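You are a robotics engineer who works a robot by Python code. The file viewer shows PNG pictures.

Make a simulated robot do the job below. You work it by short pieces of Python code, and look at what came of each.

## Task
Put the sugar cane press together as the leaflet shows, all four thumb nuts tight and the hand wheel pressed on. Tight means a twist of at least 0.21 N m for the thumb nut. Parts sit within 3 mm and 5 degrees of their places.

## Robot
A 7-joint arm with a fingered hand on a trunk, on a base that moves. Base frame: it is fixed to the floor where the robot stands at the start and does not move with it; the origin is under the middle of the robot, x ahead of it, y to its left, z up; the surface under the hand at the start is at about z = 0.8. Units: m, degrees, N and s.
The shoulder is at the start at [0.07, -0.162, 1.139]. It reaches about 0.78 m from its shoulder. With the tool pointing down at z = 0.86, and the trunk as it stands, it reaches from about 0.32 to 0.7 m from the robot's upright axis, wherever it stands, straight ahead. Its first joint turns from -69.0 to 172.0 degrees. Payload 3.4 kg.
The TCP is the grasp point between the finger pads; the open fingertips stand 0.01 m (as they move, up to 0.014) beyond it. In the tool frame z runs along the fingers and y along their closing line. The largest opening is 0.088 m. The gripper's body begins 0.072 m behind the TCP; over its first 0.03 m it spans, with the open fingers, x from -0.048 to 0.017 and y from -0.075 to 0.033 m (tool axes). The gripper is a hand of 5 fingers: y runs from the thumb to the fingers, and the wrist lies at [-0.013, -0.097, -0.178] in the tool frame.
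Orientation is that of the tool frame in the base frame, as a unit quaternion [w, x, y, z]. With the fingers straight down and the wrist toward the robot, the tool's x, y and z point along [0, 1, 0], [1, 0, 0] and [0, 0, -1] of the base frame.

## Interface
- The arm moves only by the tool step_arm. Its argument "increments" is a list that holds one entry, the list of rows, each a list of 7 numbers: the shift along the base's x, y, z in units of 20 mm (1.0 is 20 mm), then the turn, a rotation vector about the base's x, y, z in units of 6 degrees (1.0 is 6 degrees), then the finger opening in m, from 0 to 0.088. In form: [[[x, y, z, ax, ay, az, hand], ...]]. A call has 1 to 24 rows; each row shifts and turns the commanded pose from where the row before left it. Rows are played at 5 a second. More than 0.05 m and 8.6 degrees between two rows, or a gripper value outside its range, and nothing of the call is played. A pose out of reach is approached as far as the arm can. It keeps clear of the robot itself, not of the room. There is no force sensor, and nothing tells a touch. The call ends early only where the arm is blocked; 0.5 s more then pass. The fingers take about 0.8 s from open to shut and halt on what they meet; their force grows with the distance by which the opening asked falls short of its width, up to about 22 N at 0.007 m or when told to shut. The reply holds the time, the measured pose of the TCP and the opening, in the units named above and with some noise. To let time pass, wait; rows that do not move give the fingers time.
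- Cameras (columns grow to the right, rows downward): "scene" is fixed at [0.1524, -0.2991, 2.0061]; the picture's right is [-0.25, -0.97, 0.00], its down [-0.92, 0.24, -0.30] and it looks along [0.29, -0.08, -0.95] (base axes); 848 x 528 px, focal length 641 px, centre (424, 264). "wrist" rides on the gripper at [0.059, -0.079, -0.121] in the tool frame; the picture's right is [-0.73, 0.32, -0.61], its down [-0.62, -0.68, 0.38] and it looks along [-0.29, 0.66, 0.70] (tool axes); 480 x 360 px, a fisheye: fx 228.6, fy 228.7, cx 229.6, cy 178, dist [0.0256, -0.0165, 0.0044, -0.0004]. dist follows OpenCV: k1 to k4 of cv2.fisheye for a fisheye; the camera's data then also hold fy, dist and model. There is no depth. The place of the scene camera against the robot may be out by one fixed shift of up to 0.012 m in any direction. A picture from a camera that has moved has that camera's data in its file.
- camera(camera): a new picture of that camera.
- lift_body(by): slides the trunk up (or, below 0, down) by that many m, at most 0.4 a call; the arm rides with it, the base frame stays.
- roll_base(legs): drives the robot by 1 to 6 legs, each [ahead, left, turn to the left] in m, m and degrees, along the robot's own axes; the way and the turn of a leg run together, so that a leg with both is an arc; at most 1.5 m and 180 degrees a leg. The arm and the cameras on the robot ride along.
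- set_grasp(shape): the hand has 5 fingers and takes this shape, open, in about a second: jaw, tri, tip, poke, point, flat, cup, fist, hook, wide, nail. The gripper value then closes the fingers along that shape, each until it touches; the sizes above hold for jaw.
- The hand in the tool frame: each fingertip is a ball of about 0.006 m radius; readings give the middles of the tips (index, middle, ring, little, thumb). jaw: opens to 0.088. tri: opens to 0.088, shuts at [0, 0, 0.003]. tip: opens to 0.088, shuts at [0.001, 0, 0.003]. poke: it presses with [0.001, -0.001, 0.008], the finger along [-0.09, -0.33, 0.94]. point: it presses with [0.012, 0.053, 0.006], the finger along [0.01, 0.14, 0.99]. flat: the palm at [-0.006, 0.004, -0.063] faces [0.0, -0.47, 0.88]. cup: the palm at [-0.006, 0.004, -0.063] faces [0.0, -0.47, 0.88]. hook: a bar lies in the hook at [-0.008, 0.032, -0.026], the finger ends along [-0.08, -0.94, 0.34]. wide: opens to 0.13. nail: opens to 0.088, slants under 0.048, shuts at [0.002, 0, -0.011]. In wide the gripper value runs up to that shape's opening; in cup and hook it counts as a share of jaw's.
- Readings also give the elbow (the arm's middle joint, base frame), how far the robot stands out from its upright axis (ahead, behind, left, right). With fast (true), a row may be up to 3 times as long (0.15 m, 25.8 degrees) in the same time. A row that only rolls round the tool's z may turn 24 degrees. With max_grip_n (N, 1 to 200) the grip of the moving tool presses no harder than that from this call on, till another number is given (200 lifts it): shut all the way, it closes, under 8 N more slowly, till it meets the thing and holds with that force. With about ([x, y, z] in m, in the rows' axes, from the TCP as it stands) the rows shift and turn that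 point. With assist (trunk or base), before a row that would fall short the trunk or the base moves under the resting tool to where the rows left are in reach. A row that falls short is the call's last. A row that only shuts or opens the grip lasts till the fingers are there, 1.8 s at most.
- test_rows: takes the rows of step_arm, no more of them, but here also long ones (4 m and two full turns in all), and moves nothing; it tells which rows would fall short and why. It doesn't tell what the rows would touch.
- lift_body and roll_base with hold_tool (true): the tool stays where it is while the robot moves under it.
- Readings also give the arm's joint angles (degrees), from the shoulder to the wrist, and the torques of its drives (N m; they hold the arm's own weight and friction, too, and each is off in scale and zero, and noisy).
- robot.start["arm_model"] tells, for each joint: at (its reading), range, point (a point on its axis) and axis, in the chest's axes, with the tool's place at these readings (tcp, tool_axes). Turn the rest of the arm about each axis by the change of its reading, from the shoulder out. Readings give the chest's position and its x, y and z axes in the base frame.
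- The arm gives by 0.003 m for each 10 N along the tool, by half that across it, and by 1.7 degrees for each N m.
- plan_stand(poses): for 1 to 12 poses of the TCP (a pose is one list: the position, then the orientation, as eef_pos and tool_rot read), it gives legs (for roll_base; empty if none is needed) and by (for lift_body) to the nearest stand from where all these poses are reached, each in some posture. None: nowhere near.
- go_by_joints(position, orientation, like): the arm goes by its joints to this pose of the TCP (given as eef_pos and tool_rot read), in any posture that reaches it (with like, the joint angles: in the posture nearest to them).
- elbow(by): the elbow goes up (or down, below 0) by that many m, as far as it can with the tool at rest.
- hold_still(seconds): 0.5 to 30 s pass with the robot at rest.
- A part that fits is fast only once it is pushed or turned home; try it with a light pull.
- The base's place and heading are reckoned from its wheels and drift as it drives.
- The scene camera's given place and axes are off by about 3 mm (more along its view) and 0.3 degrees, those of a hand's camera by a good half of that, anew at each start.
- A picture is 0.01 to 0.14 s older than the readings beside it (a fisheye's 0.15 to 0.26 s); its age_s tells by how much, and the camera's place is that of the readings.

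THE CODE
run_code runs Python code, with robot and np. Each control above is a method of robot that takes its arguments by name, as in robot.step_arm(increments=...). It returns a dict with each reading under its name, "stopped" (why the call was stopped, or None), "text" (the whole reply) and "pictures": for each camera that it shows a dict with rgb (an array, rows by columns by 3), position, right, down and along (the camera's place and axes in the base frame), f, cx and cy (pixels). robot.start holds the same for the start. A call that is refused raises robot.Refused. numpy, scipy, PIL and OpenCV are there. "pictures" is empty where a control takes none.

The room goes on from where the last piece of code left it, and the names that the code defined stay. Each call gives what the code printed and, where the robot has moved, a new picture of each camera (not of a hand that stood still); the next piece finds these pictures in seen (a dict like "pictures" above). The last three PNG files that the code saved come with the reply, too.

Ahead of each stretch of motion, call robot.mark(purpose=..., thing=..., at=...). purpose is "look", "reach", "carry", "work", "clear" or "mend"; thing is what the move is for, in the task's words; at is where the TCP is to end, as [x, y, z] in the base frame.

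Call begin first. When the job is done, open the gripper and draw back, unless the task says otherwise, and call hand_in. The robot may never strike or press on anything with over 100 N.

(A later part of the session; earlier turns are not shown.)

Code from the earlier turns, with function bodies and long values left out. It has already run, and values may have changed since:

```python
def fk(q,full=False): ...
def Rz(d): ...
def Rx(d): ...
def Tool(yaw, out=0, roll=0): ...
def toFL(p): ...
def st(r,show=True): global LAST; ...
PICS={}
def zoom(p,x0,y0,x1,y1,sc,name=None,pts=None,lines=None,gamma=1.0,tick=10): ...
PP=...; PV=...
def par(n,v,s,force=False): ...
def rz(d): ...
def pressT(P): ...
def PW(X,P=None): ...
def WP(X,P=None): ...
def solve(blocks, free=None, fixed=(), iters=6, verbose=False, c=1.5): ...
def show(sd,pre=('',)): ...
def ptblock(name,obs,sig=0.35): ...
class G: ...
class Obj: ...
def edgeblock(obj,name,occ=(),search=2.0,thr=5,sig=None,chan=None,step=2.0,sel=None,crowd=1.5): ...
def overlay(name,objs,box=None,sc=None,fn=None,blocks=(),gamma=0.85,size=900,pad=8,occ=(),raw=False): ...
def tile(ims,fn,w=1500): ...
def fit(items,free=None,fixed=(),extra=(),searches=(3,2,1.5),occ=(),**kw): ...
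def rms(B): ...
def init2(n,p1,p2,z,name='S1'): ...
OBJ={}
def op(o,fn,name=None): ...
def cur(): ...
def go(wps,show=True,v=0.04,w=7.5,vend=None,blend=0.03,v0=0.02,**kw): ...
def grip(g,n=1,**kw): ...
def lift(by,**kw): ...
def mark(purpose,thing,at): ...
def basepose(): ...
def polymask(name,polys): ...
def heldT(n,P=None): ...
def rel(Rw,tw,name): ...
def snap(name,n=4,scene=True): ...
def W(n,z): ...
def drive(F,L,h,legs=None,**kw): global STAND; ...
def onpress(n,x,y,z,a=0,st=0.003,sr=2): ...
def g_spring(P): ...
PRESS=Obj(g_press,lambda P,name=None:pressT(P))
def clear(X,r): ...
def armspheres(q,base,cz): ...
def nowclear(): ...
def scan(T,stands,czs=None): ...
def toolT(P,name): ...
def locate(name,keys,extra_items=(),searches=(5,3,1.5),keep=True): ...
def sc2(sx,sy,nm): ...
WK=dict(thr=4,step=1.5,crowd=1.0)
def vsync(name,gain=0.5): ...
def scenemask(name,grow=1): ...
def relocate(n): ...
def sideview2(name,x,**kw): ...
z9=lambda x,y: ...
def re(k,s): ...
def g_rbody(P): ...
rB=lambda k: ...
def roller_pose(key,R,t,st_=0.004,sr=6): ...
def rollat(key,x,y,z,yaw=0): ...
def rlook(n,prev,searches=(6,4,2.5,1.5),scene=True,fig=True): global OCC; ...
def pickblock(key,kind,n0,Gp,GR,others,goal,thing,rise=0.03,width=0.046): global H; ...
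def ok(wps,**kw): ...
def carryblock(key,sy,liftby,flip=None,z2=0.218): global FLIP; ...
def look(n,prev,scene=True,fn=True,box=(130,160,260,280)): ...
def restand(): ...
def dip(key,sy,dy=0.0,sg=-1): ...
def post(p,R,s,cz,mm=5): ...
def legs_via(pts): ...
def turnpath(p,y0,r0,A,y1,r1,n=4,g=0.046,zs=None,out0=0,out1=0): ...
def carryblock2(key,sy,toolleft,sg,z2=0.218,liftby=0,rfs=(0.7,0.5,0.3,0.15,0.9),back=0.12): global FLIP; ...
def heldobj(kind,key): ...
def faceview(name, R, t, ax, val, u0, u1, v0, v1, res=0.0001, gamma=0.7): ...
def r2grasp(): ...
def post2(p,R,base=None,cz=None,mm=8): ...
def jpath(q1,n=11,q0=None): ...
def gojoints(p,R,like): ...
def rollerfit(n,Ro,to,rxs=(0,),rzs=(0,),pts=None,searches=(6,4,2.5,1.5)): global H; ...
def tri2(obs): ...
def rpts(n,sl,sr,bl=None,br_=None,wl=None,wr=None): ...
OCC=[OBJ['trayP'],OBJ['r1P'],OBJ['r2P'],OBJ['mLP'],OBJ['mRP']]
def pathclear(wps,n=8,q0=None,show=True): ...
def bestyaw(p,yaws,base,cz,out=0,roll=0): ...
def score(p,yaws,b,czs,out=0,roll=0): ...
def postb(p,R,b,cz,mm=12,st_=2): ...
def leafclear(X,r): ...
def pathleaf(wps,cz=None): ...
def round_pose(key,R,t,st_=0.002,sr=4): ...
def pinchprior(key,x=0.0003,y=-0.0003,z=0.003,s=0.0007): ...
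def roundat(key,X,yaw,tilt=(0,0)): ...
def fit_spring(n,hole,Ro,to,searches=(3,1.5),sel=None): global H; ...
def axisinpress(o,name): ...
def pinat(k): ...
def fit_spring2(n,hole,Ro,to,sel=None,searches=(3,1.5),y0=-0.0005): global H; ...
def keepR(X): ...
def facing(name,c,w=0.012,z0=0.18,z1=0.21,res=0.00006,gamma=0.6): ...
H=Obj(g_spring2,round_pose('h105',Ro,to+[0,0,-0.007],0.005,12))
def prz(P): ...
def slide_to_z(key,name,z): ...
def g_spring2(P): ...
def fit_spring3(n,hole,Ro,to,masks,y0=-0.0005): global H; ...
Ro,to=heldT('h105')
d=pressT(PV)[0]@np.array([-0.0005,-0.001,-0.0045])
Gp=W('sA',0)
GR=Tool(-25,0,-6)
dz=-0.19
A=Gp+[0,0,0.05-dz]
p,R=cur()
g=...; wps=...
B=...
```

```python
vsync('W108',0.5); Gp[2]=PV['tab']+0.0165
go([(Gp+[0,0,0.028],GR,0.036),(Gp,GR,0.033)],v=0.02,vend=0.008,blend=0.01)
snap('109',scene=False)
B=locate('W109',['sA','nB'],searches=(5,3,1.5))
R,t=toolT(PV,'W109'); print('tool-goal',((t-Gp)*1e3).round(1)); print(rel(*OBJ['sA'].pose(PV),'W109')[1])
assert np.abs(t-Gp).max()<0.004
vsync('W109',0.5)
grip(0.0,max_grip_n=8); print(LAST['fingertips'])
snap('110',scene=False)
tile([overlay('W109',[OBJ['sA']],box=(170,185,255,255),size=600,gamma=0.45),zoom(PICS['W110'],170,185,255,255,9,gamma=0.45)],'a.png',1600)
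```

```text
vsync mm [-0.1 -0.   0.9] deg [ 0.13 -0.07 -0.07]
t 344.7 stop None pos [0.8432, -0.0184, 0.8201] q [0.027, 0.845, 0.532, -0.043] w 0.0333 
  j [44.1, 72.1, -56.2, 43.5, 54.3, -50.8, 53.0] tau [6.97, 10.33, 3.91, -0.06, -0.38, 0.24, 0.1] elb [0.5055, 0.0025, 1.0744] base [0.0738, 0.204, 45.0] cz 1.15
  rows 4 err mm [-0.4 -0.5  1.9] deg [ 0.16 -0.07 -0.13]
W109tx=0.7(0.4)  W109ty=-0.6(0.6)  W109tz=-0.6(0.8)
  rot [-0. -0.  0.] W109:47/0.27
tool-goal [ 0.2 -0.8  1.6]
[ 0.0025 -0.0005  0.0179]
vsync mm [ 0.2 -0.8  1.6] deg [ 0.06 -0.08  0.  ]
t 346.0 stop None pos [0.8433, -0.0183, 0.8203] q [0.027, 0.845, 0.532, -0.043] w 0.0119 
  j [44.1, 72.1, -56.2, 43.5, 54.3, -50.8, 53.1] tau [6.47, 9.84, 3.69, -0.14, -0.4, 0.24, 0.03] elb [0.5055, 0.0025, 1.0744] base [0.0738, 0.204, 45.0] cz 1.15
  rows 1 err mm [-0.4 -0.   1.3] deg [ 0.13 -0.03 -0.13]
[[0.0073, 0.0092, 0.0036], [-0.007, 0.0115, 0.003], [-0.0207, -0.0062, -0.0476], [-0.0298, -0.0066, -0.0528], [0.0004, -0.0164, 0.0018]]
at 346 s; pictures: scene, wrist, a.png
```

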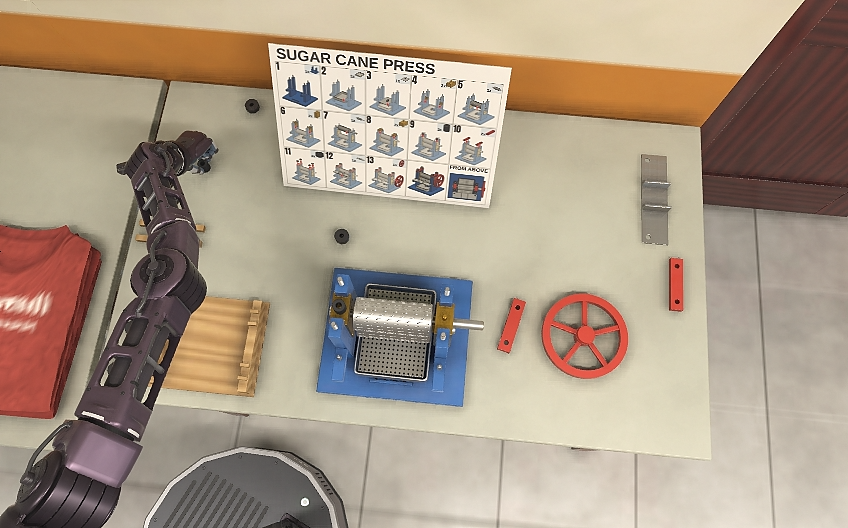

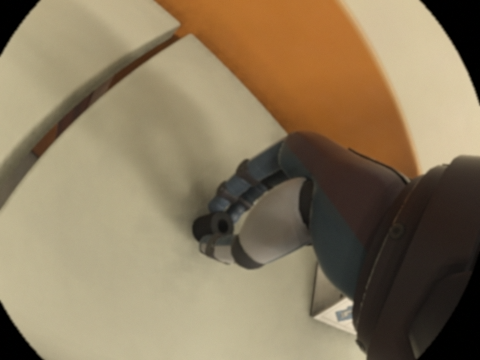

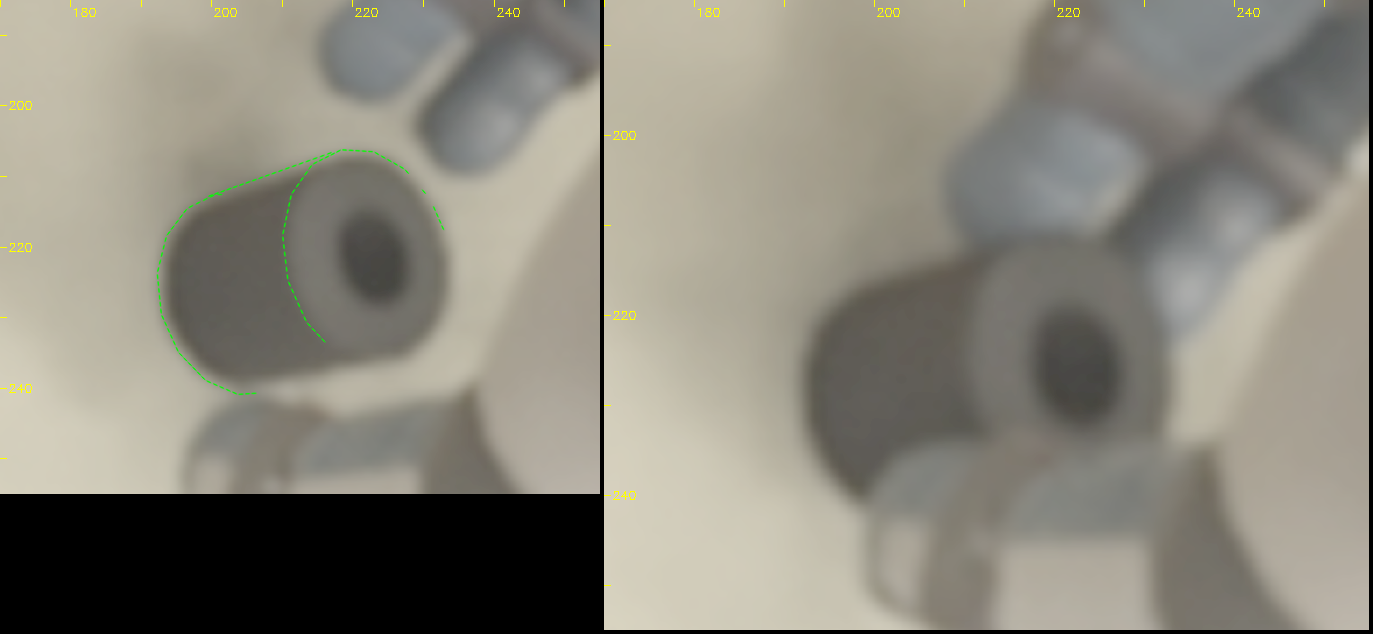

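```python
Ro,to=rel(*OBJ['sA'].pose(PV),'W109')
def fit_spring4(n,hole,Ro,to,masks,sz=0.0005,sr=3):
    global H
    H=Obj(g_spring2,round_pose('h'+n,Ro,to,0.004,sr))
    def pr(P): return np.array([(heldT('h'+n,P)[1][2]-to[2])/sz])
    pb=[ptblock('W'+n,[(op(H,lambda P:[0,0,P['sp_h']],'W'+n),hole)],0.4),pr]
    solve(pb,free=['h'+n]); polymask('W'+n,masks)
    for s in(3,2,1.5):
        B=[edgeblock(H,'W'+n,search=s,thr=3,step=0.8,crowd=0)]; sd=solve(B+pb,free=['h'+n],iters=3)
    rms(B); R_,t_=heldT('h'+n); print((t_*1e3).round(1),R_[:,2].round(3),'in press',*axisinpress(H,'W'+n)); PICS['W'+n]['mask'][:]=False; return B
THUMBM=[[(197,240),(203,232),(240,231),(300,231),(300,300),(190,300)]]
B=fit_spring4('110',(222.4,225.7),Ro,to+[0,-0.002,0],THUMBM)
tile([overlay('W110',[H],box=(180,195,250,250),size=700,gamma=0.45,blocks=B)],'a.png',1600)
mark('carry','rubber spring (right)',PW([0,-0.085,0.205]))
def drivecheck(legs,dz=0,held=0.03):
    b=list(basepose()); q=np.radians(LAST['joint angles']); cz=LAST['chest position'][2]+dz; p0,R0=fk(q); out=[]
    for lg in legs:
        for s in np.linspace(0,1,9)[1:]:
            th=lg[2]*s; d=rz(b[2]+th/2)[:2,:2]@np.array(lg[:2])*s*np.sinc(th/360); bb=(b[0]+d[0],b[1]+d[1],b[2]+th)
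            X,r,pts=armspheres(q,bb,cz); p=Rz(bb[2])@p0+[bb[0],bb[1],cz]; R=Rz(bb[2])@R0; X=np.vstack([X,p+R@[-0.015,0,-0.06],p]); r=np.r_[r,0.045,held]
            out.append((round(clear(X,r)*1e3),round(leafclear(X,r)*1e3)))
        b=list(bb)
    print('  press',[o[0] for o in out],'leaflet',[o[1] for o in out],'end',toFL(p).round(3)); return min(min(o) for o in out)
lg,Fm=legs_via([(0.0,-0.2,14)]); drivecheck(lg,0.19)
T={'R':(PW([0,-0.085,0.205]),Tool(70,0,-6)),'Rh':(PW([0,-0.085,0.27]),Tool(70,0,-6)),'L':(PW([0,0.085,0.22]),Tool(70,0,-6)),'Lh':(PW([0,0.085,0.28]),Tool(70,0,-6)),'bA':(np.array([0.37,-0.53,0.81]),Tool(58,0,-6)),'bB':(np.array([0.36,-0.86,0.81]),Tool(70,0,-6))}
for cz in(1.2,1.27,1.34): scan(T,[(F,L,h) for F in(0.0,0.06) for L in(-0.3,-0.22) for h in(0,14)],czs=[cz])
```

```text
W110:90/0.39
[ 2.6 -3.8 16.9] [-0.145  0.009 -0.989] in press [308.5 432.7   1.7] [ 0.2 -2.5]
legs [[-0.317, -0.276, -31.479]] max F 0.025
  press [184, 181, 165, 177, 160, 172, 184, 184] leaflet [65, 33, 30, 34, 44, 71, 157, 245] end [ 0.712 -0.561  1.016]
(0.0, -0.3, 0) R:m31 c64/64 z1.20 | Rh:m31 c123/123 z1.20 | L:m39 c77/77 z1.20 | Lh:m35 c132/132 z1.20 | bA:m52 c88/88 z1.20 | bB:--
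(0.0, -0.3, 14) R:m22 c64/64 z1.20 | Rh:m23 c123/123 z1.20 | L:m37 c77/77 z1.20 | Lh:m34 c132/132 z1.20 | bA:m46 c88/88 z1.20 | bB:--
(0.0, -0.22, 0) R:m28 c64/64 z1.20 | Rh:m26 c123/123 z1.20 | L:m37 c77/77 z1.20 | Lh:m33 c132/132 z1.20 | bA:m46 c88/88 z1.20 | bB:--
(0.0, -0.22, 14) R:m21 c64/64 z1.20 | Rh:m22 c123/123 z1.20 | L:m29 c77/77 z1.20 | Lh:m30 c132/132 z1.20 | bA:m37 c88/88 z1.20 | bB:--
(0.06, -0.3, 0) R:m16 c64/64 z1.20 | Rh:m17 c123/123 z1.20 | L:m37 c77/77 z1.20 | Lh:m37 c132/132 z1.20 | bA:m37 c88/88 z1.20 | bB:--
(0.06, -0.3, 14) R:m8 c64/64 z1.20 | Rh:m9 c123/123 z1.20 | L:m27 c77/77 z1.20 | Lh:m28 c132/132 z1.20 | bA:m32 c88/88 z1.20 | bB:--
(0.06, -0.22, 0) R:m13 c64/64 z1.20 | Rh:m14 c123/123 z1.20 | L:m25 c77/77 z1.20 | Lh:m27 c132/132 z1.20 | bA:m41 c88/88 z1.20 | bB:--
(0.06, -0.22, 14) R:m7 c64/64 z1.20 | Rh:m8 c123/123 z1.20 | L:m16 c77/77 z1.20 | Lh:m17 c132/132 z1.20 | bA:m27 c88/88 z1.20 | bB:--
(0.0, -0.3, 0) R:m33 c64/64 z1.27 | Rh:m31 c123/123 z1.27 | L:m40 c77/77 z1.27 | Lh:m40 c132/132 z1.27 | bA:m54 c88/88 z1.27 | bB:--
(0.0, -0.3, 14) R:m25 c64/64 z1.27 | Rh:m22 c123/123 z1.27 | L:m37 c77/77 z1.27 | Lh:m37 c132/132 z1.27 | bA:m56 c88/88 z1.27 | bB:--
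(0.0, -0.22, 0) R:m30 c64/64 z1.27 | Rh:m28 c123/123 z1.27 | L:m41 c77/77 z1.27 | Lh:m38 c132/132 z1.27 | bA:m46 c88/88 z1.27 | bB:--
(0.0, -0.22, 14) R:m24 c64/64 z1.27 | Rh:m21 c123/123 z1.27 | L:m31 c77/77 z1.27 | Lh:m29 c132/132 z1.27 | bA:m43 c88/88 z1.27 | bB:--
(0.06, -0.3, 0) R:m19 c64/64 z1.27 | Rh:m16 c123/123 z1.27 | L:m40 c77/77 z1.27 | Lh:m38 c132/132 z1.27 | bA:m49 c88/88 z1.27 | bB:--
(0.06, -0.3, 14) R:m11 c64/64 z1.27 | Rh:m8 c123/123 z1.27 | L:m29 c77/77 z1.27 | Lh:m27 c132/132 z1.27 | bA:m45 c88/88 z1.27 | bB:--
(0.06, -0.22, 0) R:m16 c64/64 z1.27 | Rh:m13 c123/123 z1.27 | L:m27 c77/77 z1.27 | Lh:m25 c132/132 z1.27 | bA:m54 c88/88 z1.27 | bB:--
(0.06, -0.22, 14) R:m10 c64/64 z1.27 | Rh:m7 c123/123 z1.27 | L:m17 c77/77 z1.27 | Lh:m16 c132/132 z1.27 | bA:m35 c88/88 z1.27 | bB:--
(0.0, -0.3, 0) R:m39 c64/64 z1.34 | Rh:m33 c123/123 z1.34 | L:m43 c77/77 z1.34 | Lh:m39 c132/132 z1.34 | bA:m51 c88/88 z1.34 | bB:--
(0.0, -0.3, 14) R:m31 c64/64 z1.34 | Rh:m25 c123/123 z1.34 | L:m43 c77/77 z1.34 | Lh:m38 c132/132 z1.34 | bA:m51 c88/88 z1.34 | bB:--
(0.0, -0.22, 0) R:m36 c64/64 z1.34 | Rh:m30 c123/123 z1.34 | L:m41 c77/77 z1.34 | Lh:m41 c132/132 z1.34 | bA:m43 c88/88 z1.34 | bB:--
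(0.0, -0.22, 14) R:m30 c64/64 z1.34 | Rh:m24 c123/123 z1.34 | L:m36 c77/77 z1.34 | Lh:m31 c132/132 z1.34 | bA:m42 c88/88 z1.34 | bB:--
(0.06, -0.3, 0) R:m25 c64/64 z1.34 | Rh:m19 c123/123 z1.34 | L:m39 c77/77 z1.34 | Lh:m40 c132/132 z1.34 | bA:m62 c88/88 z1.34 | bB:--
(0.06, -0.3, 14) R:m18 c64/64 z1.34 | Rh:m11 c123/123 z1.34 | L:m34 c77/77 z1.34 | Lh:m29 c132/132 z1.34 | bA:m61 c88/88 z1.34 | bB:--
(0.06, -0.22, 0) R:m22 c64/64 z1.34 | Rh:m16 c123/123 z1.34 | L:m32 c77/77 z1.34 | Lh:m28 c132/132 z1.34 | bA:m50 c88/88 z1.34 | bB:--
(0.06, -0.22, 14) R:m17 c64/64 z1.34 | Rh:m10 c123/123 z1.34 | L:m23 c77/77 z1.34 | Lh:m18 c132/132 z1.34 | bA:m48 c88/88 z1.34 | bB:--
at 346 s; pictures: a.png
```

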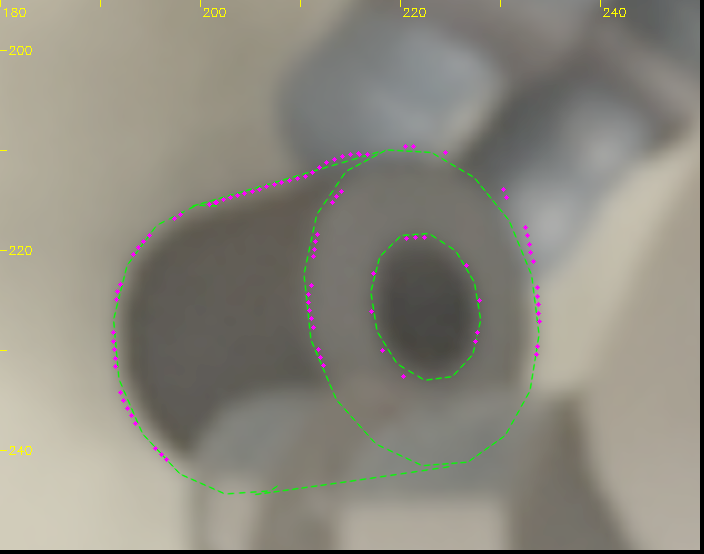

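```python
lift(0.2); print(LAST['fingertips'])
lg,Fm=legs_via([(-0.035,-0.25,12)]); c=drivecheck(lg); assert c>35 and Fm<0.026
drive(0,0,0,legs=lg); print(LAST['fingertips'])
snap('111'); H.pose=round_pose('h111',*heldT('h110')); PICS['W111']['mask'][:]=False
tile([overlay('W111',[H],box=(180,195,250,250),size=700,gamma=0.45,raw=True)],'a.png',1600)
```

```text
t 349.0 stop None pos [0.8447, -0.0186, 1.0197] q [0.027, 0.845, 0.532, -0.043] w 0.0109 
  j [45.4, 72.6, -58.2, 44.1, 55.1, -50.9, 53.5] tau [7.52, 10.32, 4.17, 0.02, -0.48, 0.11, 0.06] elb [0.5043, 0.0039, 1.2735] base [0.0738, 0.204, 45.0] cz 1.3454
  cmd-meas mm [ 1.  -0.3  0.7]
[[0.0075, 0.0094, 0.0034], [-0.007, 0.0115, 0.003], [-0.0208, -0.0046, -0.0557], [-0.0306, -0.0047, -0.0586], [-0.0007, -0.0158, 0.0029]]
legs [[-0.374, -0.288, -33.479]] max F 0.015
  press [192, 182, 172, 173, 166, 192, 192, 192] leaflet [64, 41, 42, 50, 65, 128, 232, 322] end [ 0.664 -0.635  1.024]
t 352.2 stop None pos [0.4115, -0.8298, 1.0205] q [0.013, 0.962, 0.269, -0.049] w 0.0107 
  j [45.3, 72.7, -58.2, 44.3, 55.1, -50.9, 53.6] tau [7.09, 10.28, 3.83, -0.22, -0.46, 0.12, 0.04] elb [0.1413, -0.627, 1.2761] base [-0.1071, -0.2224, 11.7] cz 1.3454
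resync mm [-3.2  0.7 -0.3] deg [ 0.11 -0.15 -0.02]
base F,L [-0.026 -0.248  0.   ] 12.2
[[0.0073, 0.0082, 0.0037], [-0.0078, 0.0106, 0.0037], [-0.0209, -0.0049, -0.0551], [-0.0308, -0.0038, -0.0596], [-0.0007, -0.0158, 0.0029]]
at 352 s; pictures: scene, wrist, a.png
```

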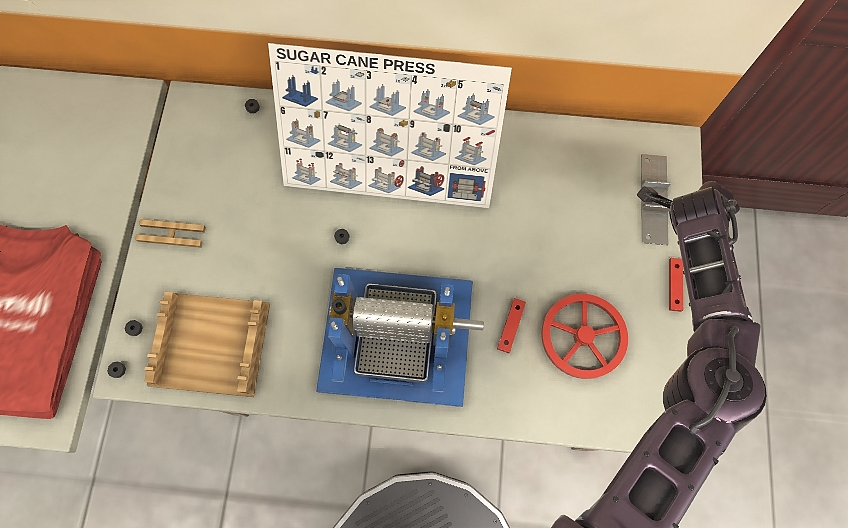

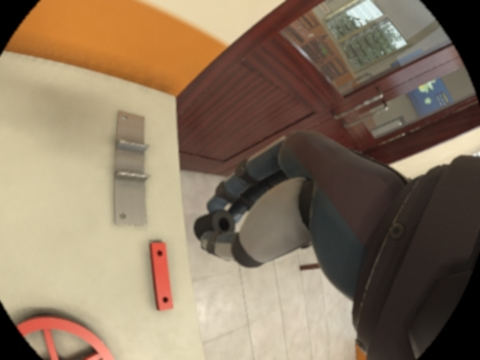

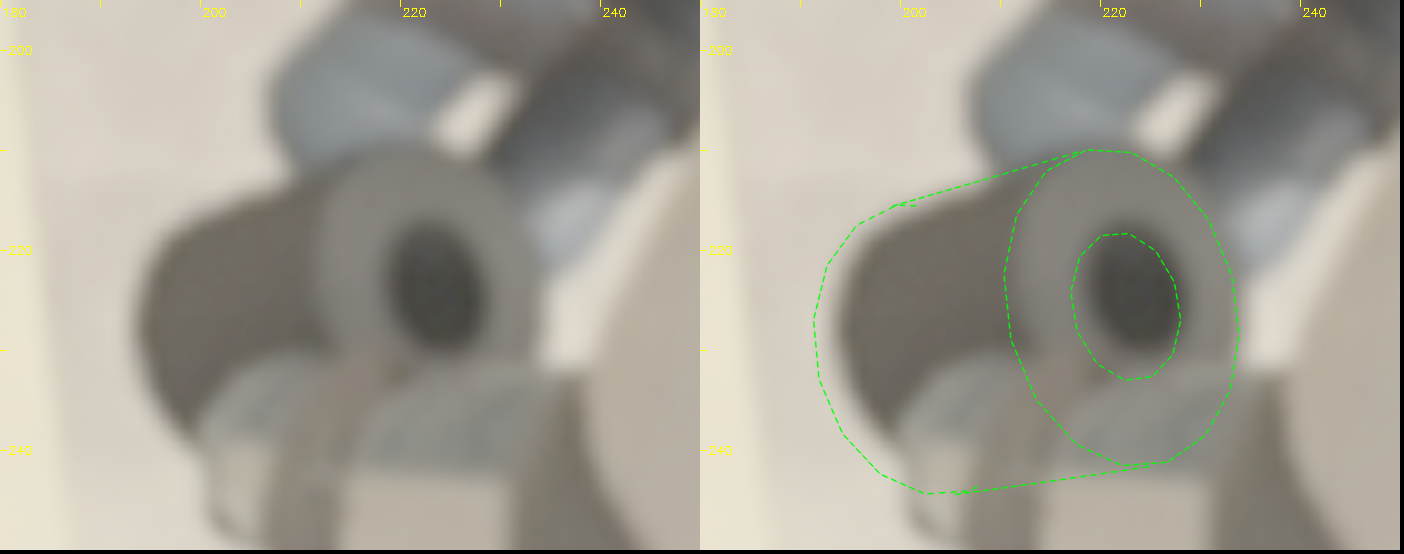

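```python
Ro,to=heldT('h110')
B=fit_spring4('111',(223.6,223.8),Ro,to+[0,0,-0.0007],[[(197,238),(204,229),(240,229),(300,229),(300,300),(190,300)]],sz=0.0008)
YW=70; p,R=cur()
P1=roundat('h111',[0,-0.085,0.255],YW); P2=roundat('h111',[*pinat('tRP'),0.210],YW); P3=roundat('h111',[0,-0.085,0.187],YW)
print(WP(p),WP(P3[0]))
wps=[(PW([0.13,-0.38,0.245]),Tool(-15,0,-6)),(PW([0.06,-0.24,0.27]),Tool(25,0,-6)),(PW([0.015,-0.13,0.277]),Tool(55,0,-7)),P1,P2]
g,t=ok(wps+[P3],v=0.035,vend=0.005,blend=0.012); print(g,t); pathclear(wps)
if g:
    go(wps,v=0.035,vend=0.005,blend=0.012,w=8); print(nowclear(),LAST['fingertips'])
    snap('112'); H.pose=round_pose('h112',*heldT('h111'))
    locate('W112',['press'],[(OBJ['tRP'],'W112',WK)],searches=(10,6,4,2.5,1.5)); print('IN PRESS',*axisinpress(H,'W112'))
    PICS['W112']['mask'][:]=False
    tile([overlay('W112',[H,OBJ['tRP']],box=(170,190,250,255),size=750,gamma=0.45,raw=True,occ=[PRESS])],'a.png',1600)
```

```text
W111:102/0.35
[ 1.9 -3.2 16. ] [-0.107  0.036 -0.994] in press [ 193.  -478.8  200.9] [ 1.4 -1.6]
[ 0.1954 -0.481   0.217 ] [ 0.0002 -0.0823  0.2032]
True every row is in reach
  clear [288, 272, 259, 248, 241, 235, 229, 223, 215, 208, 201, 195, 181, 167, 154, 143, 132, 114, 93, 82] margin 28 err 0 end q [ 33.  74. -52. 108.  90. -41. -39.]
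t 356.4 stop None pos [0.3725, -0.3863, 1.0294] q [0.056, 0.177, 0.983, 0.01] w 0.0109 
  j [35.8, 74.1, -54.2, 108.1, 89.9, -41.4, -37.9] tau [6.61, 8.16, 5.58, 1.24, 0.02, 0.43, 0.07] elb [0.1247, -0.6357, 1.2676] base [-0.1072, -0.2224, 11.7] cz 1.3447
  rows 19 err mm [2.9 2.3 1.5] deg [ 0.2  -0.02  0.08]
83 [[0.0073, 0.0082, 0.0037], [-0.0078, 0.0106, 0.0037], [-0.0209, -0.0049, -0.0551], [-0.0308, -0.0038, -0.0596], [0.0, -0.015, 0.0025]]
W112tx=-0.0(1.5)  W112ty=-0.1(1.5)  W112tz=2.3(0.3)  st13a=0.93(0.10)  st13x=-2.9(1.5)  st13y=-2.7(1.6)
  rot [0.01 0.03 0.01] W112:490/0.36 W112:84/0.45
IN PRESS [  3.8 -81.7 213.5] [ 0.1 -0.1]
at 356 s; pictures: scene, wrist, a.png
```

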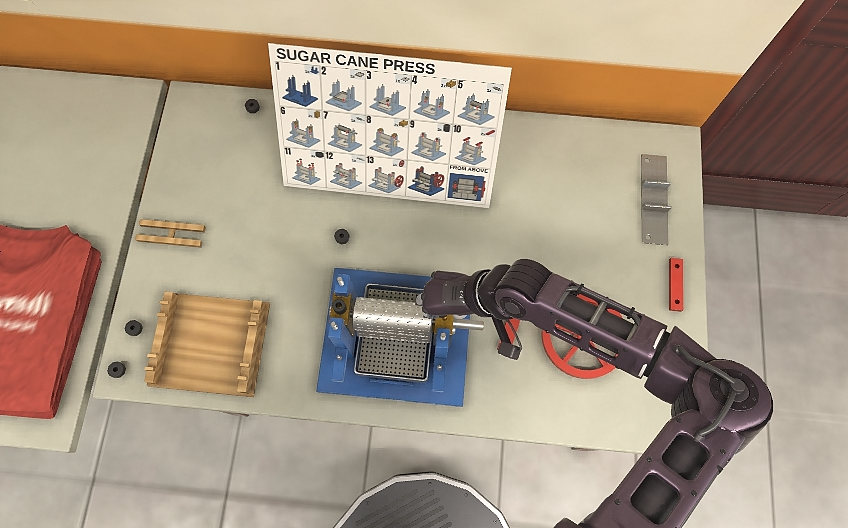

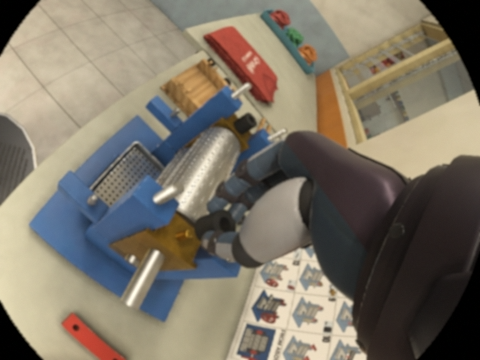

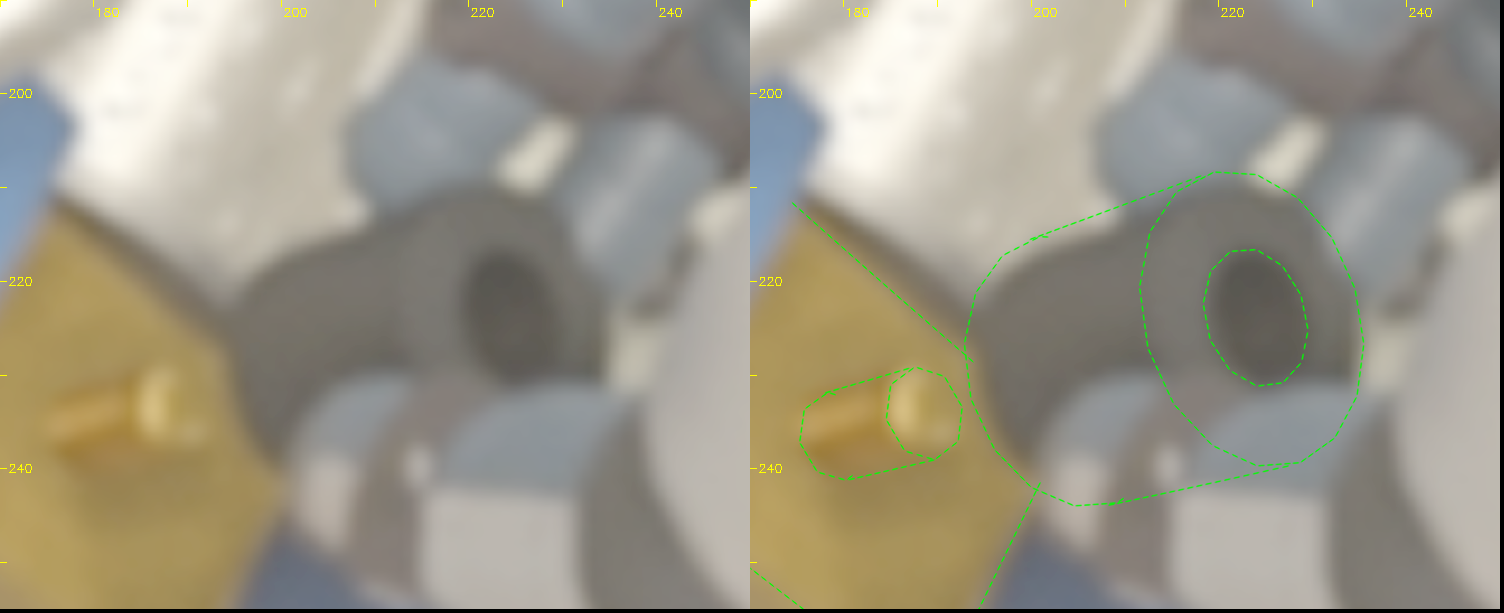

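```python
TM=[[(197,238),(204,229),(240,229),(300,229),(300,300),(190,300)],[(170,215),(197,224),(199,245),(170,245)]]
B=fit_spring4('112',(224.2,223.6),*heldT('h111'),TM,sz=0.0004,sr=2)
vsync('W112',0.8)
go([roundat('h112',[*pinat('tRP'),0.207],YW),roundat('h112',[*pinat('tRP'),0.2028],YW)],v=0.005,w=3,vend=0.003,blend=0); print(LAST['fingertips'])
snap('113'); H.pose=round_pose('h113',*heldT('h112'))
locate('W113',['press'],[(OBJ['tRP'],'W113',WK)],searches=(5,3,1.5)); print('IN PRESS',*axisinpress(H,'W113'),pinat('tRP'))
PICS['W113']['mask'][:]=False
tile([overlay('W113',[H,OBJ['tRP']],box=(170,190,250,255),size=750,gamma=0.45,raw=True,occ=[PRESS])],'a.png',1600)
```

```text
W112:69/0.38
[ 1.3 -3.5 16. ] [-0.083  0.054 -0.995] in press [  4.4 -81.9 213.5] [-1.3  0.9]
vsync mm [ 3.5 -0.7  3.5] deg [0.16 0.03 0.05]
t 357.8 stop None pos [0.3671, -0.3904, 1.0183] q [0.047, 0.182, 0.982, 0.02] w 0.0109 
  j [33.7, 74.4, -54.5, 107.1, 92.4, -39.0, -40.3] tau [6.88, 7.9, 6.17, 1.13, 0.04, 0.57, -0.02] elb [0.1243, -0.6357, 1.2676] base [-0.1072, -0.2224, 11.7] cz 1.3447
  rows 3 err mm [-1.2  0.9 -2.4] deg [ 0.09 -0.18 -0.06]
[[0.0078, 0.0079, 0.002], [-0.0078, 0.0106, 0.0037], [-0.0209, -0.0049, -0.0551], [-0.0308, -0.0038, -0.0596], [-0.0002, -0.0154, 0.0026]]
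W113tx=-0.3(0.2)  W113ty=-1.3(0.2)  W113tz=-0.1(0.3)
  rot [0.18 0.15 0.13] W113:480/0.51 W113:73/0.28
IN PRESS [ -0.  -86.5 199.9] [-0.3  0.1] [ 0.0002 -0.0853]
at 358 s; pictures: scene, wrist, a.png
```

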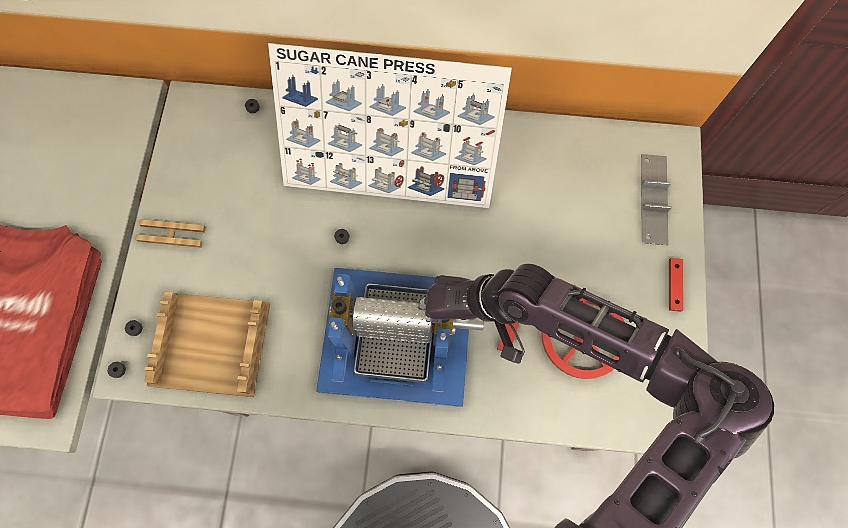

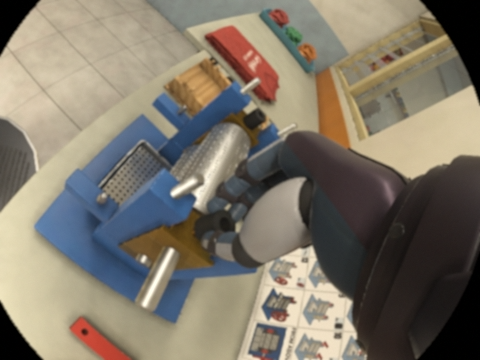

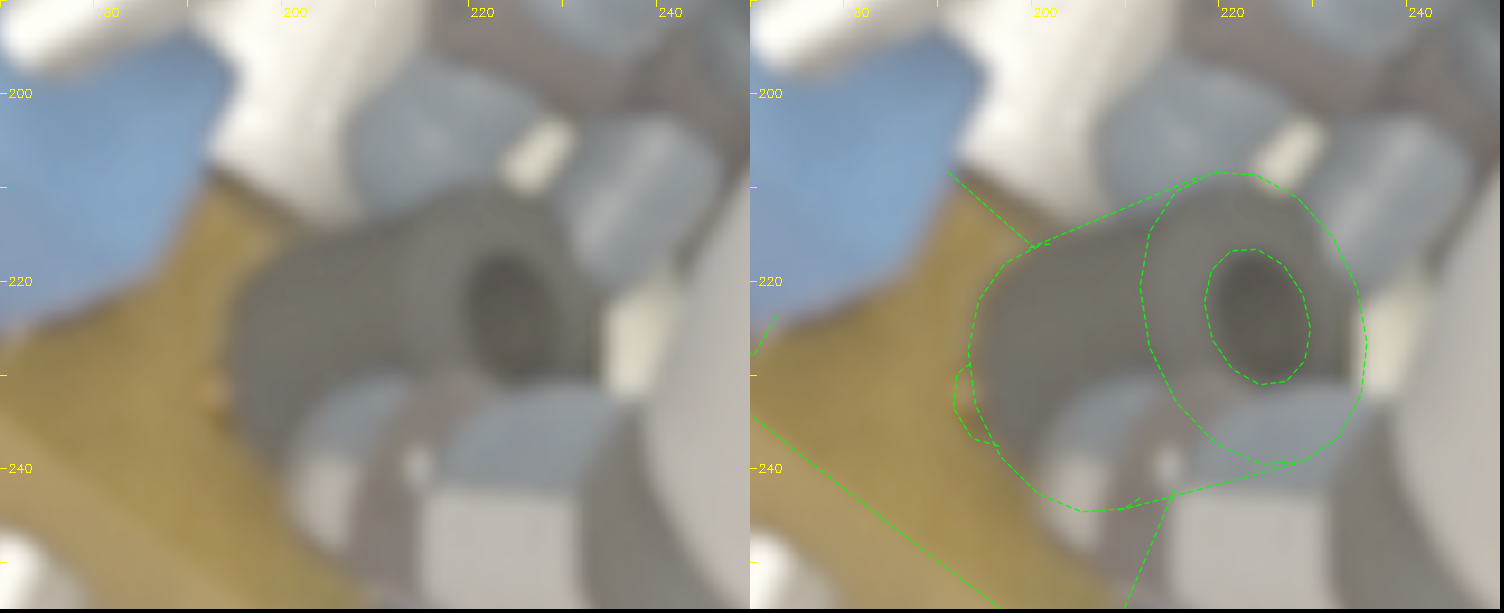

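```python
vsync('W113',0.8)
go([roundat('h113',[*pinat('tRP'),0.197],YW),roundat('h113',[*pinat('tRP'),0.189],YW)],v=0.0035,w=3,vend=0.003,blend=0); print(LAST['fingertips'])
snap('114',scene=False); H.pose=round_pose('h114',*heldT('h113'))
locate('W114',['press'],[(OBJ['tRP'],'W114',WK)],searches=(5,3,1.5)); print('IN PRESS',*axisinpress(H,'W114'))
PICS['W114']['mask'][:]=False
tile([overlay('W114',[H,OBJ['tRP']],box=(170,190,250,255),size=750,gamma=0.45,raw=True,occ=[PRESS])],'a.png',1600)
```

```text
vsync mm [-0.7 -1.  -2.9] deg [-0.17 -0.21 -0.03]
t 359.0 stop None pos [0.3672, -0.3897, 1.009] q [0.047, 0.182, 0.982, 0.02] w 0.0109 
  j [33.0, 73.3, -54.9, 105.9, 91.9, -38.2, -41.1] tau [7.0, 6.48, 5.69, 0.73, -0.12, 0.76, -0.01] elb [0.1245, -0.631, 1.257] base [-0.1072, -0.2224, 11.7] cz 1.3437
  rows 4 err mm [-1.1  1.6  2.1] deg [ 0.09 -0.18 -0.06]
[[0.0078, 0.0079, 0.002], [-0.0078, 0.0106, 0.0037], [-0.0209, -0.0049, -0.0551], [-0.0308, -0.0038, -0.0596], [-0.0002, -0.0154, 0.0026]]
W114tx=-0.2(0.2)  W114ty=-1.2(0.2)  W114tz=0.5(0.3)
  rot [0.02 0.02 0.01] W114:515/0.39 W114:68/0.81
IN PRESS [  0.1 -85.6 190.2] [-0.2 -0.1]
at 359 s; pictures: scene, wrist, a.png
```

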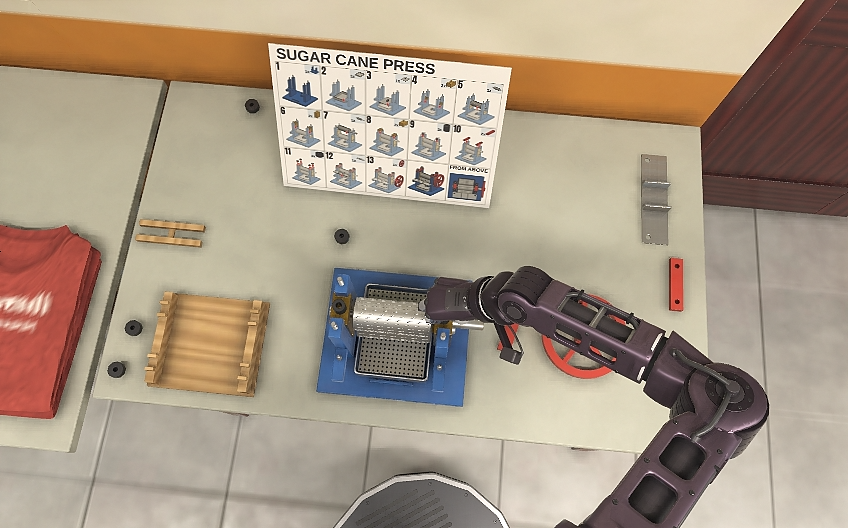

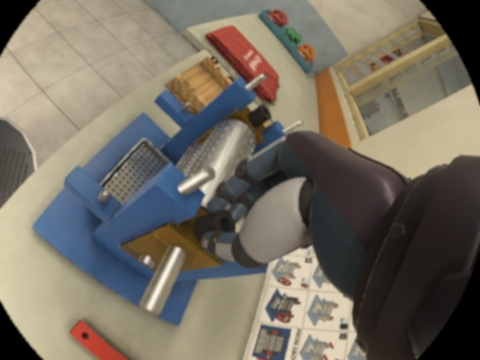

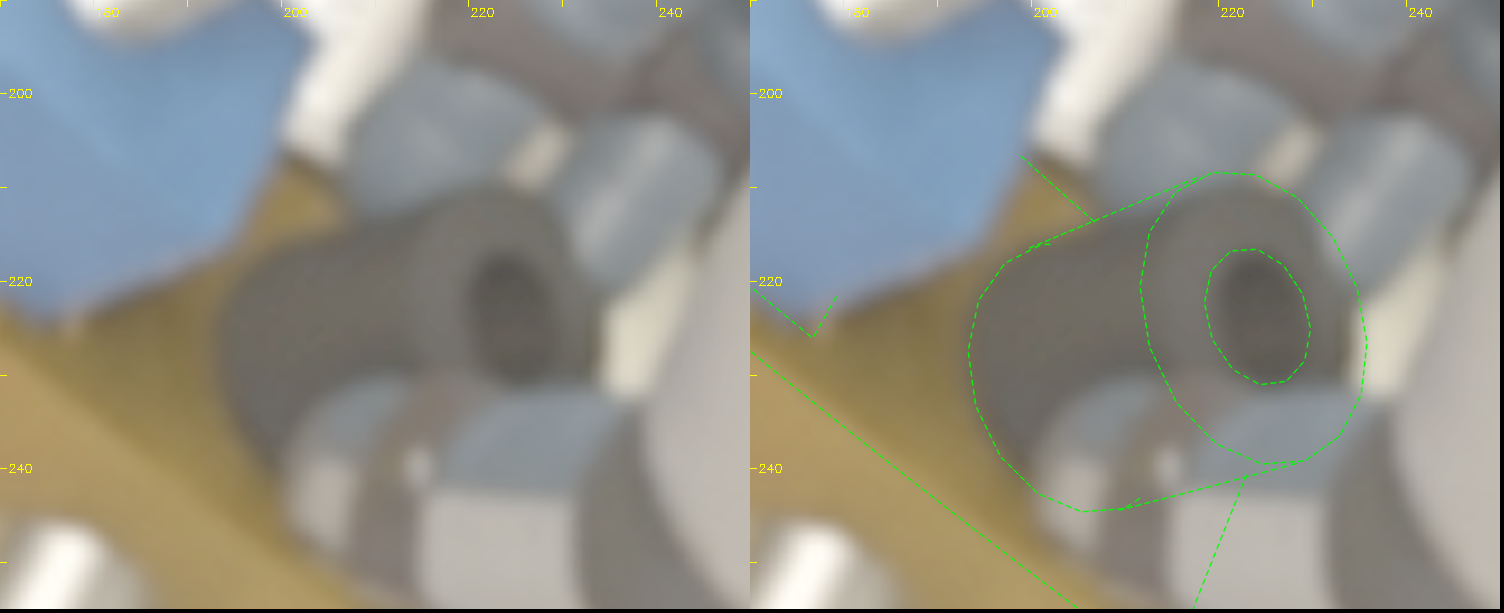

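```python
p,R=cur(); go([(p+[0,0,-0.003],R)],v=0.004)
mark('clear','rubber spring (right)',p+[0,0,0.07])
grip(0.033)
snap('115'); locate('W115',['press'],[(OBJ['tRP'],'W115',WK)],searches=(5,3,1.5))
OBJ['sRP']=Obj(g_spring2,onpress('sRP',0.0002,-0.0853,0.186,st=0.0007,sr=1)); PP['sRP_rz']=(0,0); PP['sRP_tz']=(0.186,0.005); OCC.append(OBJ['sRP'])
PICS['W115']['mask'][200:240,180:240]=False
tile([overlay('W115',[OBJ['sRP'],OBJ['tRP']],box=(170,185,255,255),size=600,gamma=0.45,occ=[PRESS],raw=True),zoom(PICS['S59'],490,290,535,360,8),zoom(PICS['S59'],655,250,700,320,8),zoom(PICS['W111'],135,230,190,320,6),zoom(PICS['W60'],210,80,265,135,8)],'a.png',1600)
```

```text
t 359.8 stop None pos [0.3665, -0.3884, 1.0072] q [0.044, 0.182, 0.982, 0.02] w 0.0114 
  j [33.0, 72.9, -54.9, 105.4, 92.2, -38.4, -41.3] tau [6.62, 5.7, 4.75, 0.73, 0.1, 0.44, -0.03] elb [0.1237, -0.6334, 1.259] base [-0.1072, -0.2225, 11.7] cz 1.3438
  rows 1 err mm [-1.8  2.9  3.3] deg [ 0.15  0.16 -0.06]
t 361.3 stop None pos [0.3682, -0.3875, 1.005] q [0.043, 0.182, 0.982, 0.02] w 0.0322 
  j [32.9, 72.7, -54.9, 105.2, 92.3, -38.3, -41.6] tau [7.21, 8.14, 5.57, 1.24, 0.1, 0.38, 0.01] elb [0.1247, -0.6318, 1.2567] base [-0.1072, -0.2224, 11.7] cz 1.3442
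  rows 1 err mm [-0.1  3.8  1.1] deg [ 0.17  0.27 -0.05]
W115tx=0.2(0.2)  W115ty=-1.5(0.2)  W115tz=0.9(0.3)
  rot [ 0.03 -0.03  0.01] W115:544/0.36 W115:57/1.14
at 361 s; pictures: scene, wrist, a.png
```

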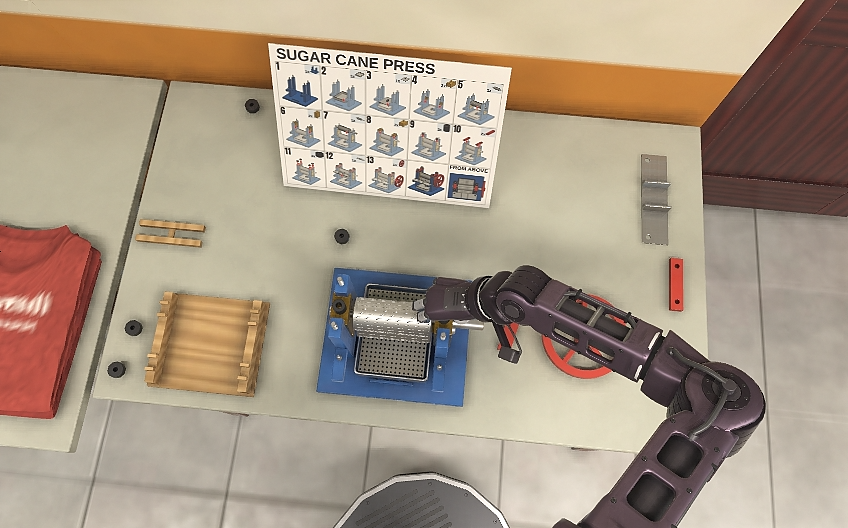

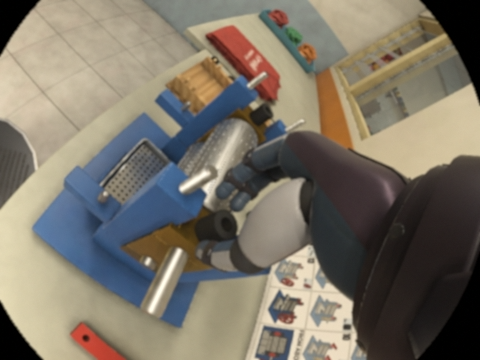

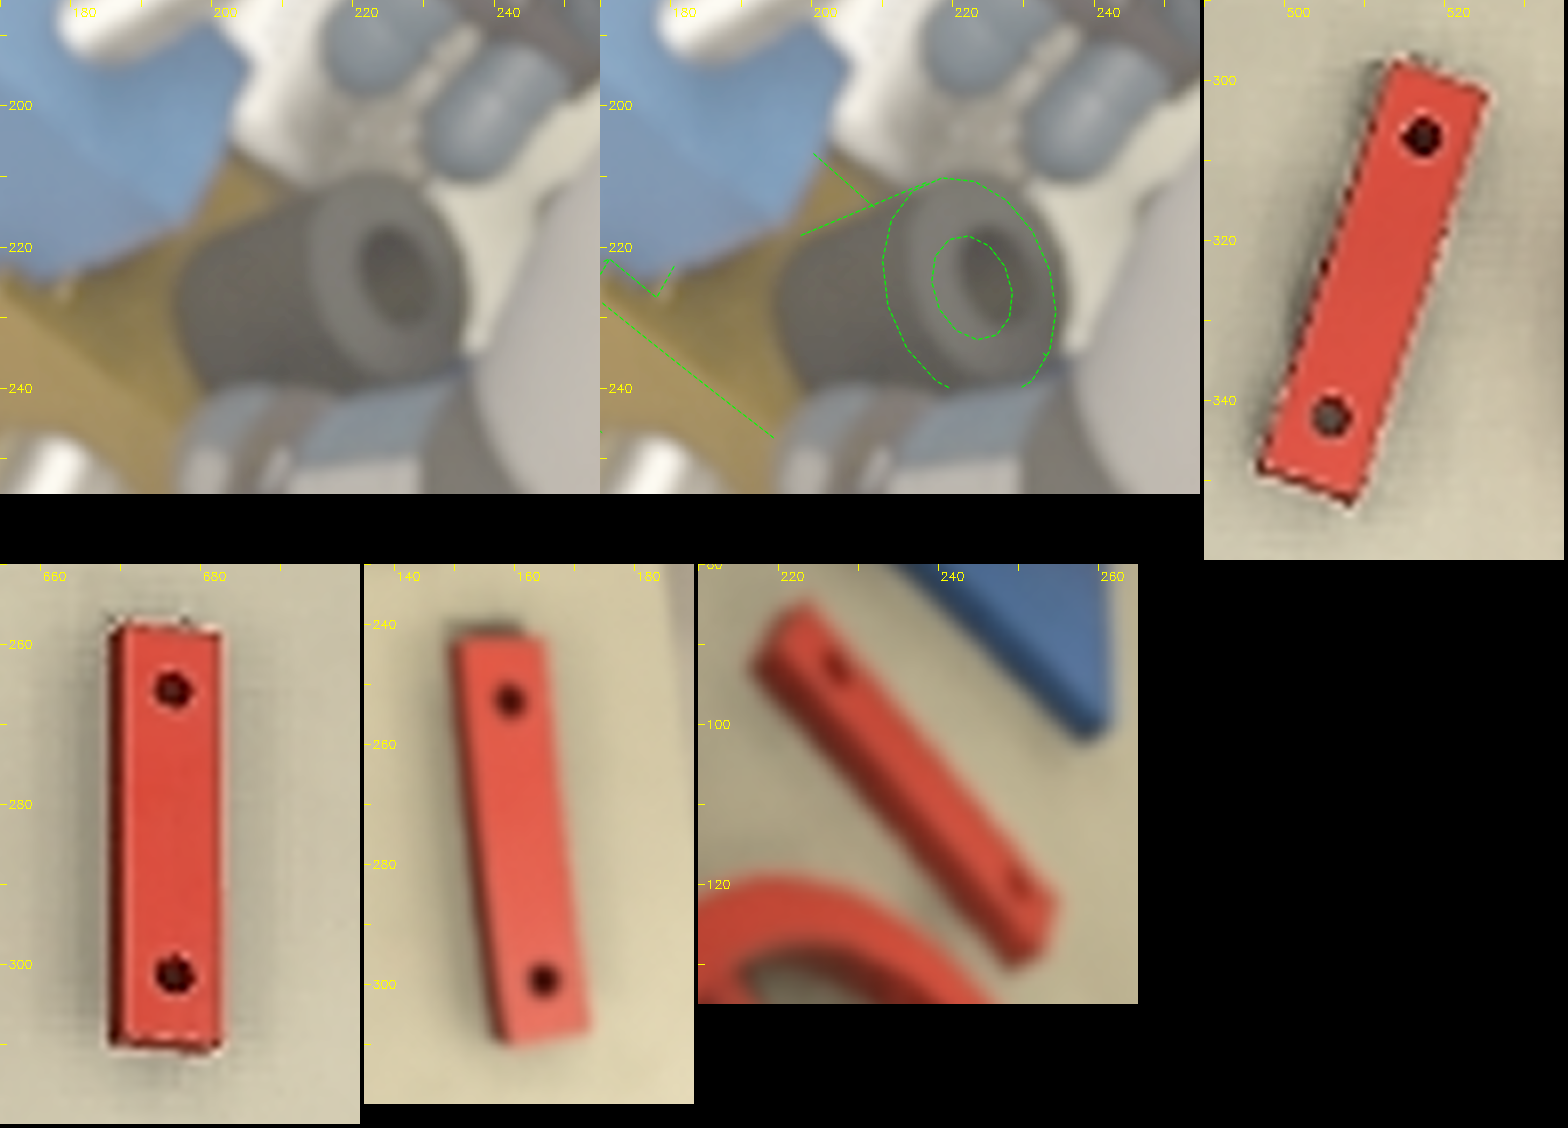

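```python
for k,v,s_ in(('ba_l',0.052,0.002),('ba_w',0.0115,0.001),('ba_h',0.010,0.003),('ba_x',0.036,0.0005),('ba_r',0.0045,0.0007)): par(k,v,s_,True)
def g_bar(P):
    g=G(); g.box(-P['ba_l'],P['ba_l'],-P['ba_w'],P['ba_w'],0,P['ba_h'])
    for s in(1,-1): g.circ((s*P['ba_x'],0,P['ba_h']),2,P['ba_r'],10)
    return g
OBJ['bA']=Obj(g_bar,init2('bA',(505.9,342.0),(517.4,307.0),0.01,'S59')); OBJ['bB']=Obj(g_bar,init2('bB',(676.8,301.3),(676.6,265.7),0.01,'S59'))
RED=dict(chan=[[1,-1,0]],thr=8,step=1.0,sil=True); REDW=dict(thr=5,step=1.0,crowd=1.0)
holes=[ptblock('S59',[(op(OBJ[k],lambda P,s=s:[s*P['ba_x'],0,P['ba_h']]),u) for k,s,u in(('bA',-1,(505.9,342.0)),('bA',1,(517.4,307.0)),('bB',-1,(676.8,301.3)),('bB',1,(676.6,265.7)))],0.2)]
its=[(OBJ['bA'],'S59',dict(thr=8,step=1.0,crowd=1.0)),(OBJ['bB'],'S59',dict(thr=8,step=1.0,crowd=1.0))]+[(OBJ['bA'],n,REDW) for n in('W60','W61','W63','W68','W112','W115')]+[(OBJ['bB'],'W60',REDW)]
sd,B=fit(its,free=['ba_','bA_','bB_'],extra=holes,searches=(3,2,1.5),occ=[PRESS]); show(sd); rms(B)
tile([overlay(n,[OBJ[k]],size=380) for k,n in(('bA','S59'),('bB','S59'),('bA','W60'),('bA','W61'),('bA','W68'),('bB','W60'))],'a.png',1500)
for k in('bA','bB'): print(k,toFL(W(k,0)),WP(W(k,0)))
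```

```text
bA_a=-34.40(0.16)  bA_x=359.8(0.1)  bA_y=-525.1(0.1)  bB_a=-21.20(0.25)  bB_x=356.7(0.2)  bB_y=-858.0(0.2)  ba_h=10.0(0.2)  ba_l=52.3(0.1)  ba_r=4.7(0.1)  ba_w=11.8(0.1)  ba_x=36.1(0.1)
S59:220/0.29 S59:214/0.09 W60:185/0.32 W61:178/0.34 W63:257/0.38 W68:246/0.34 W112:196/0.21 W115:185/0.70 W60:122/0.44
bA [ 0.519  -0.3686  0.8   ] [ 0.0404 -0.2159 -0.0017]
bB [ 0.631 -0.682  0.8  ] [ 0.1526 -0.5293 -0.0017]
at 361 s; pictures: a.png
```

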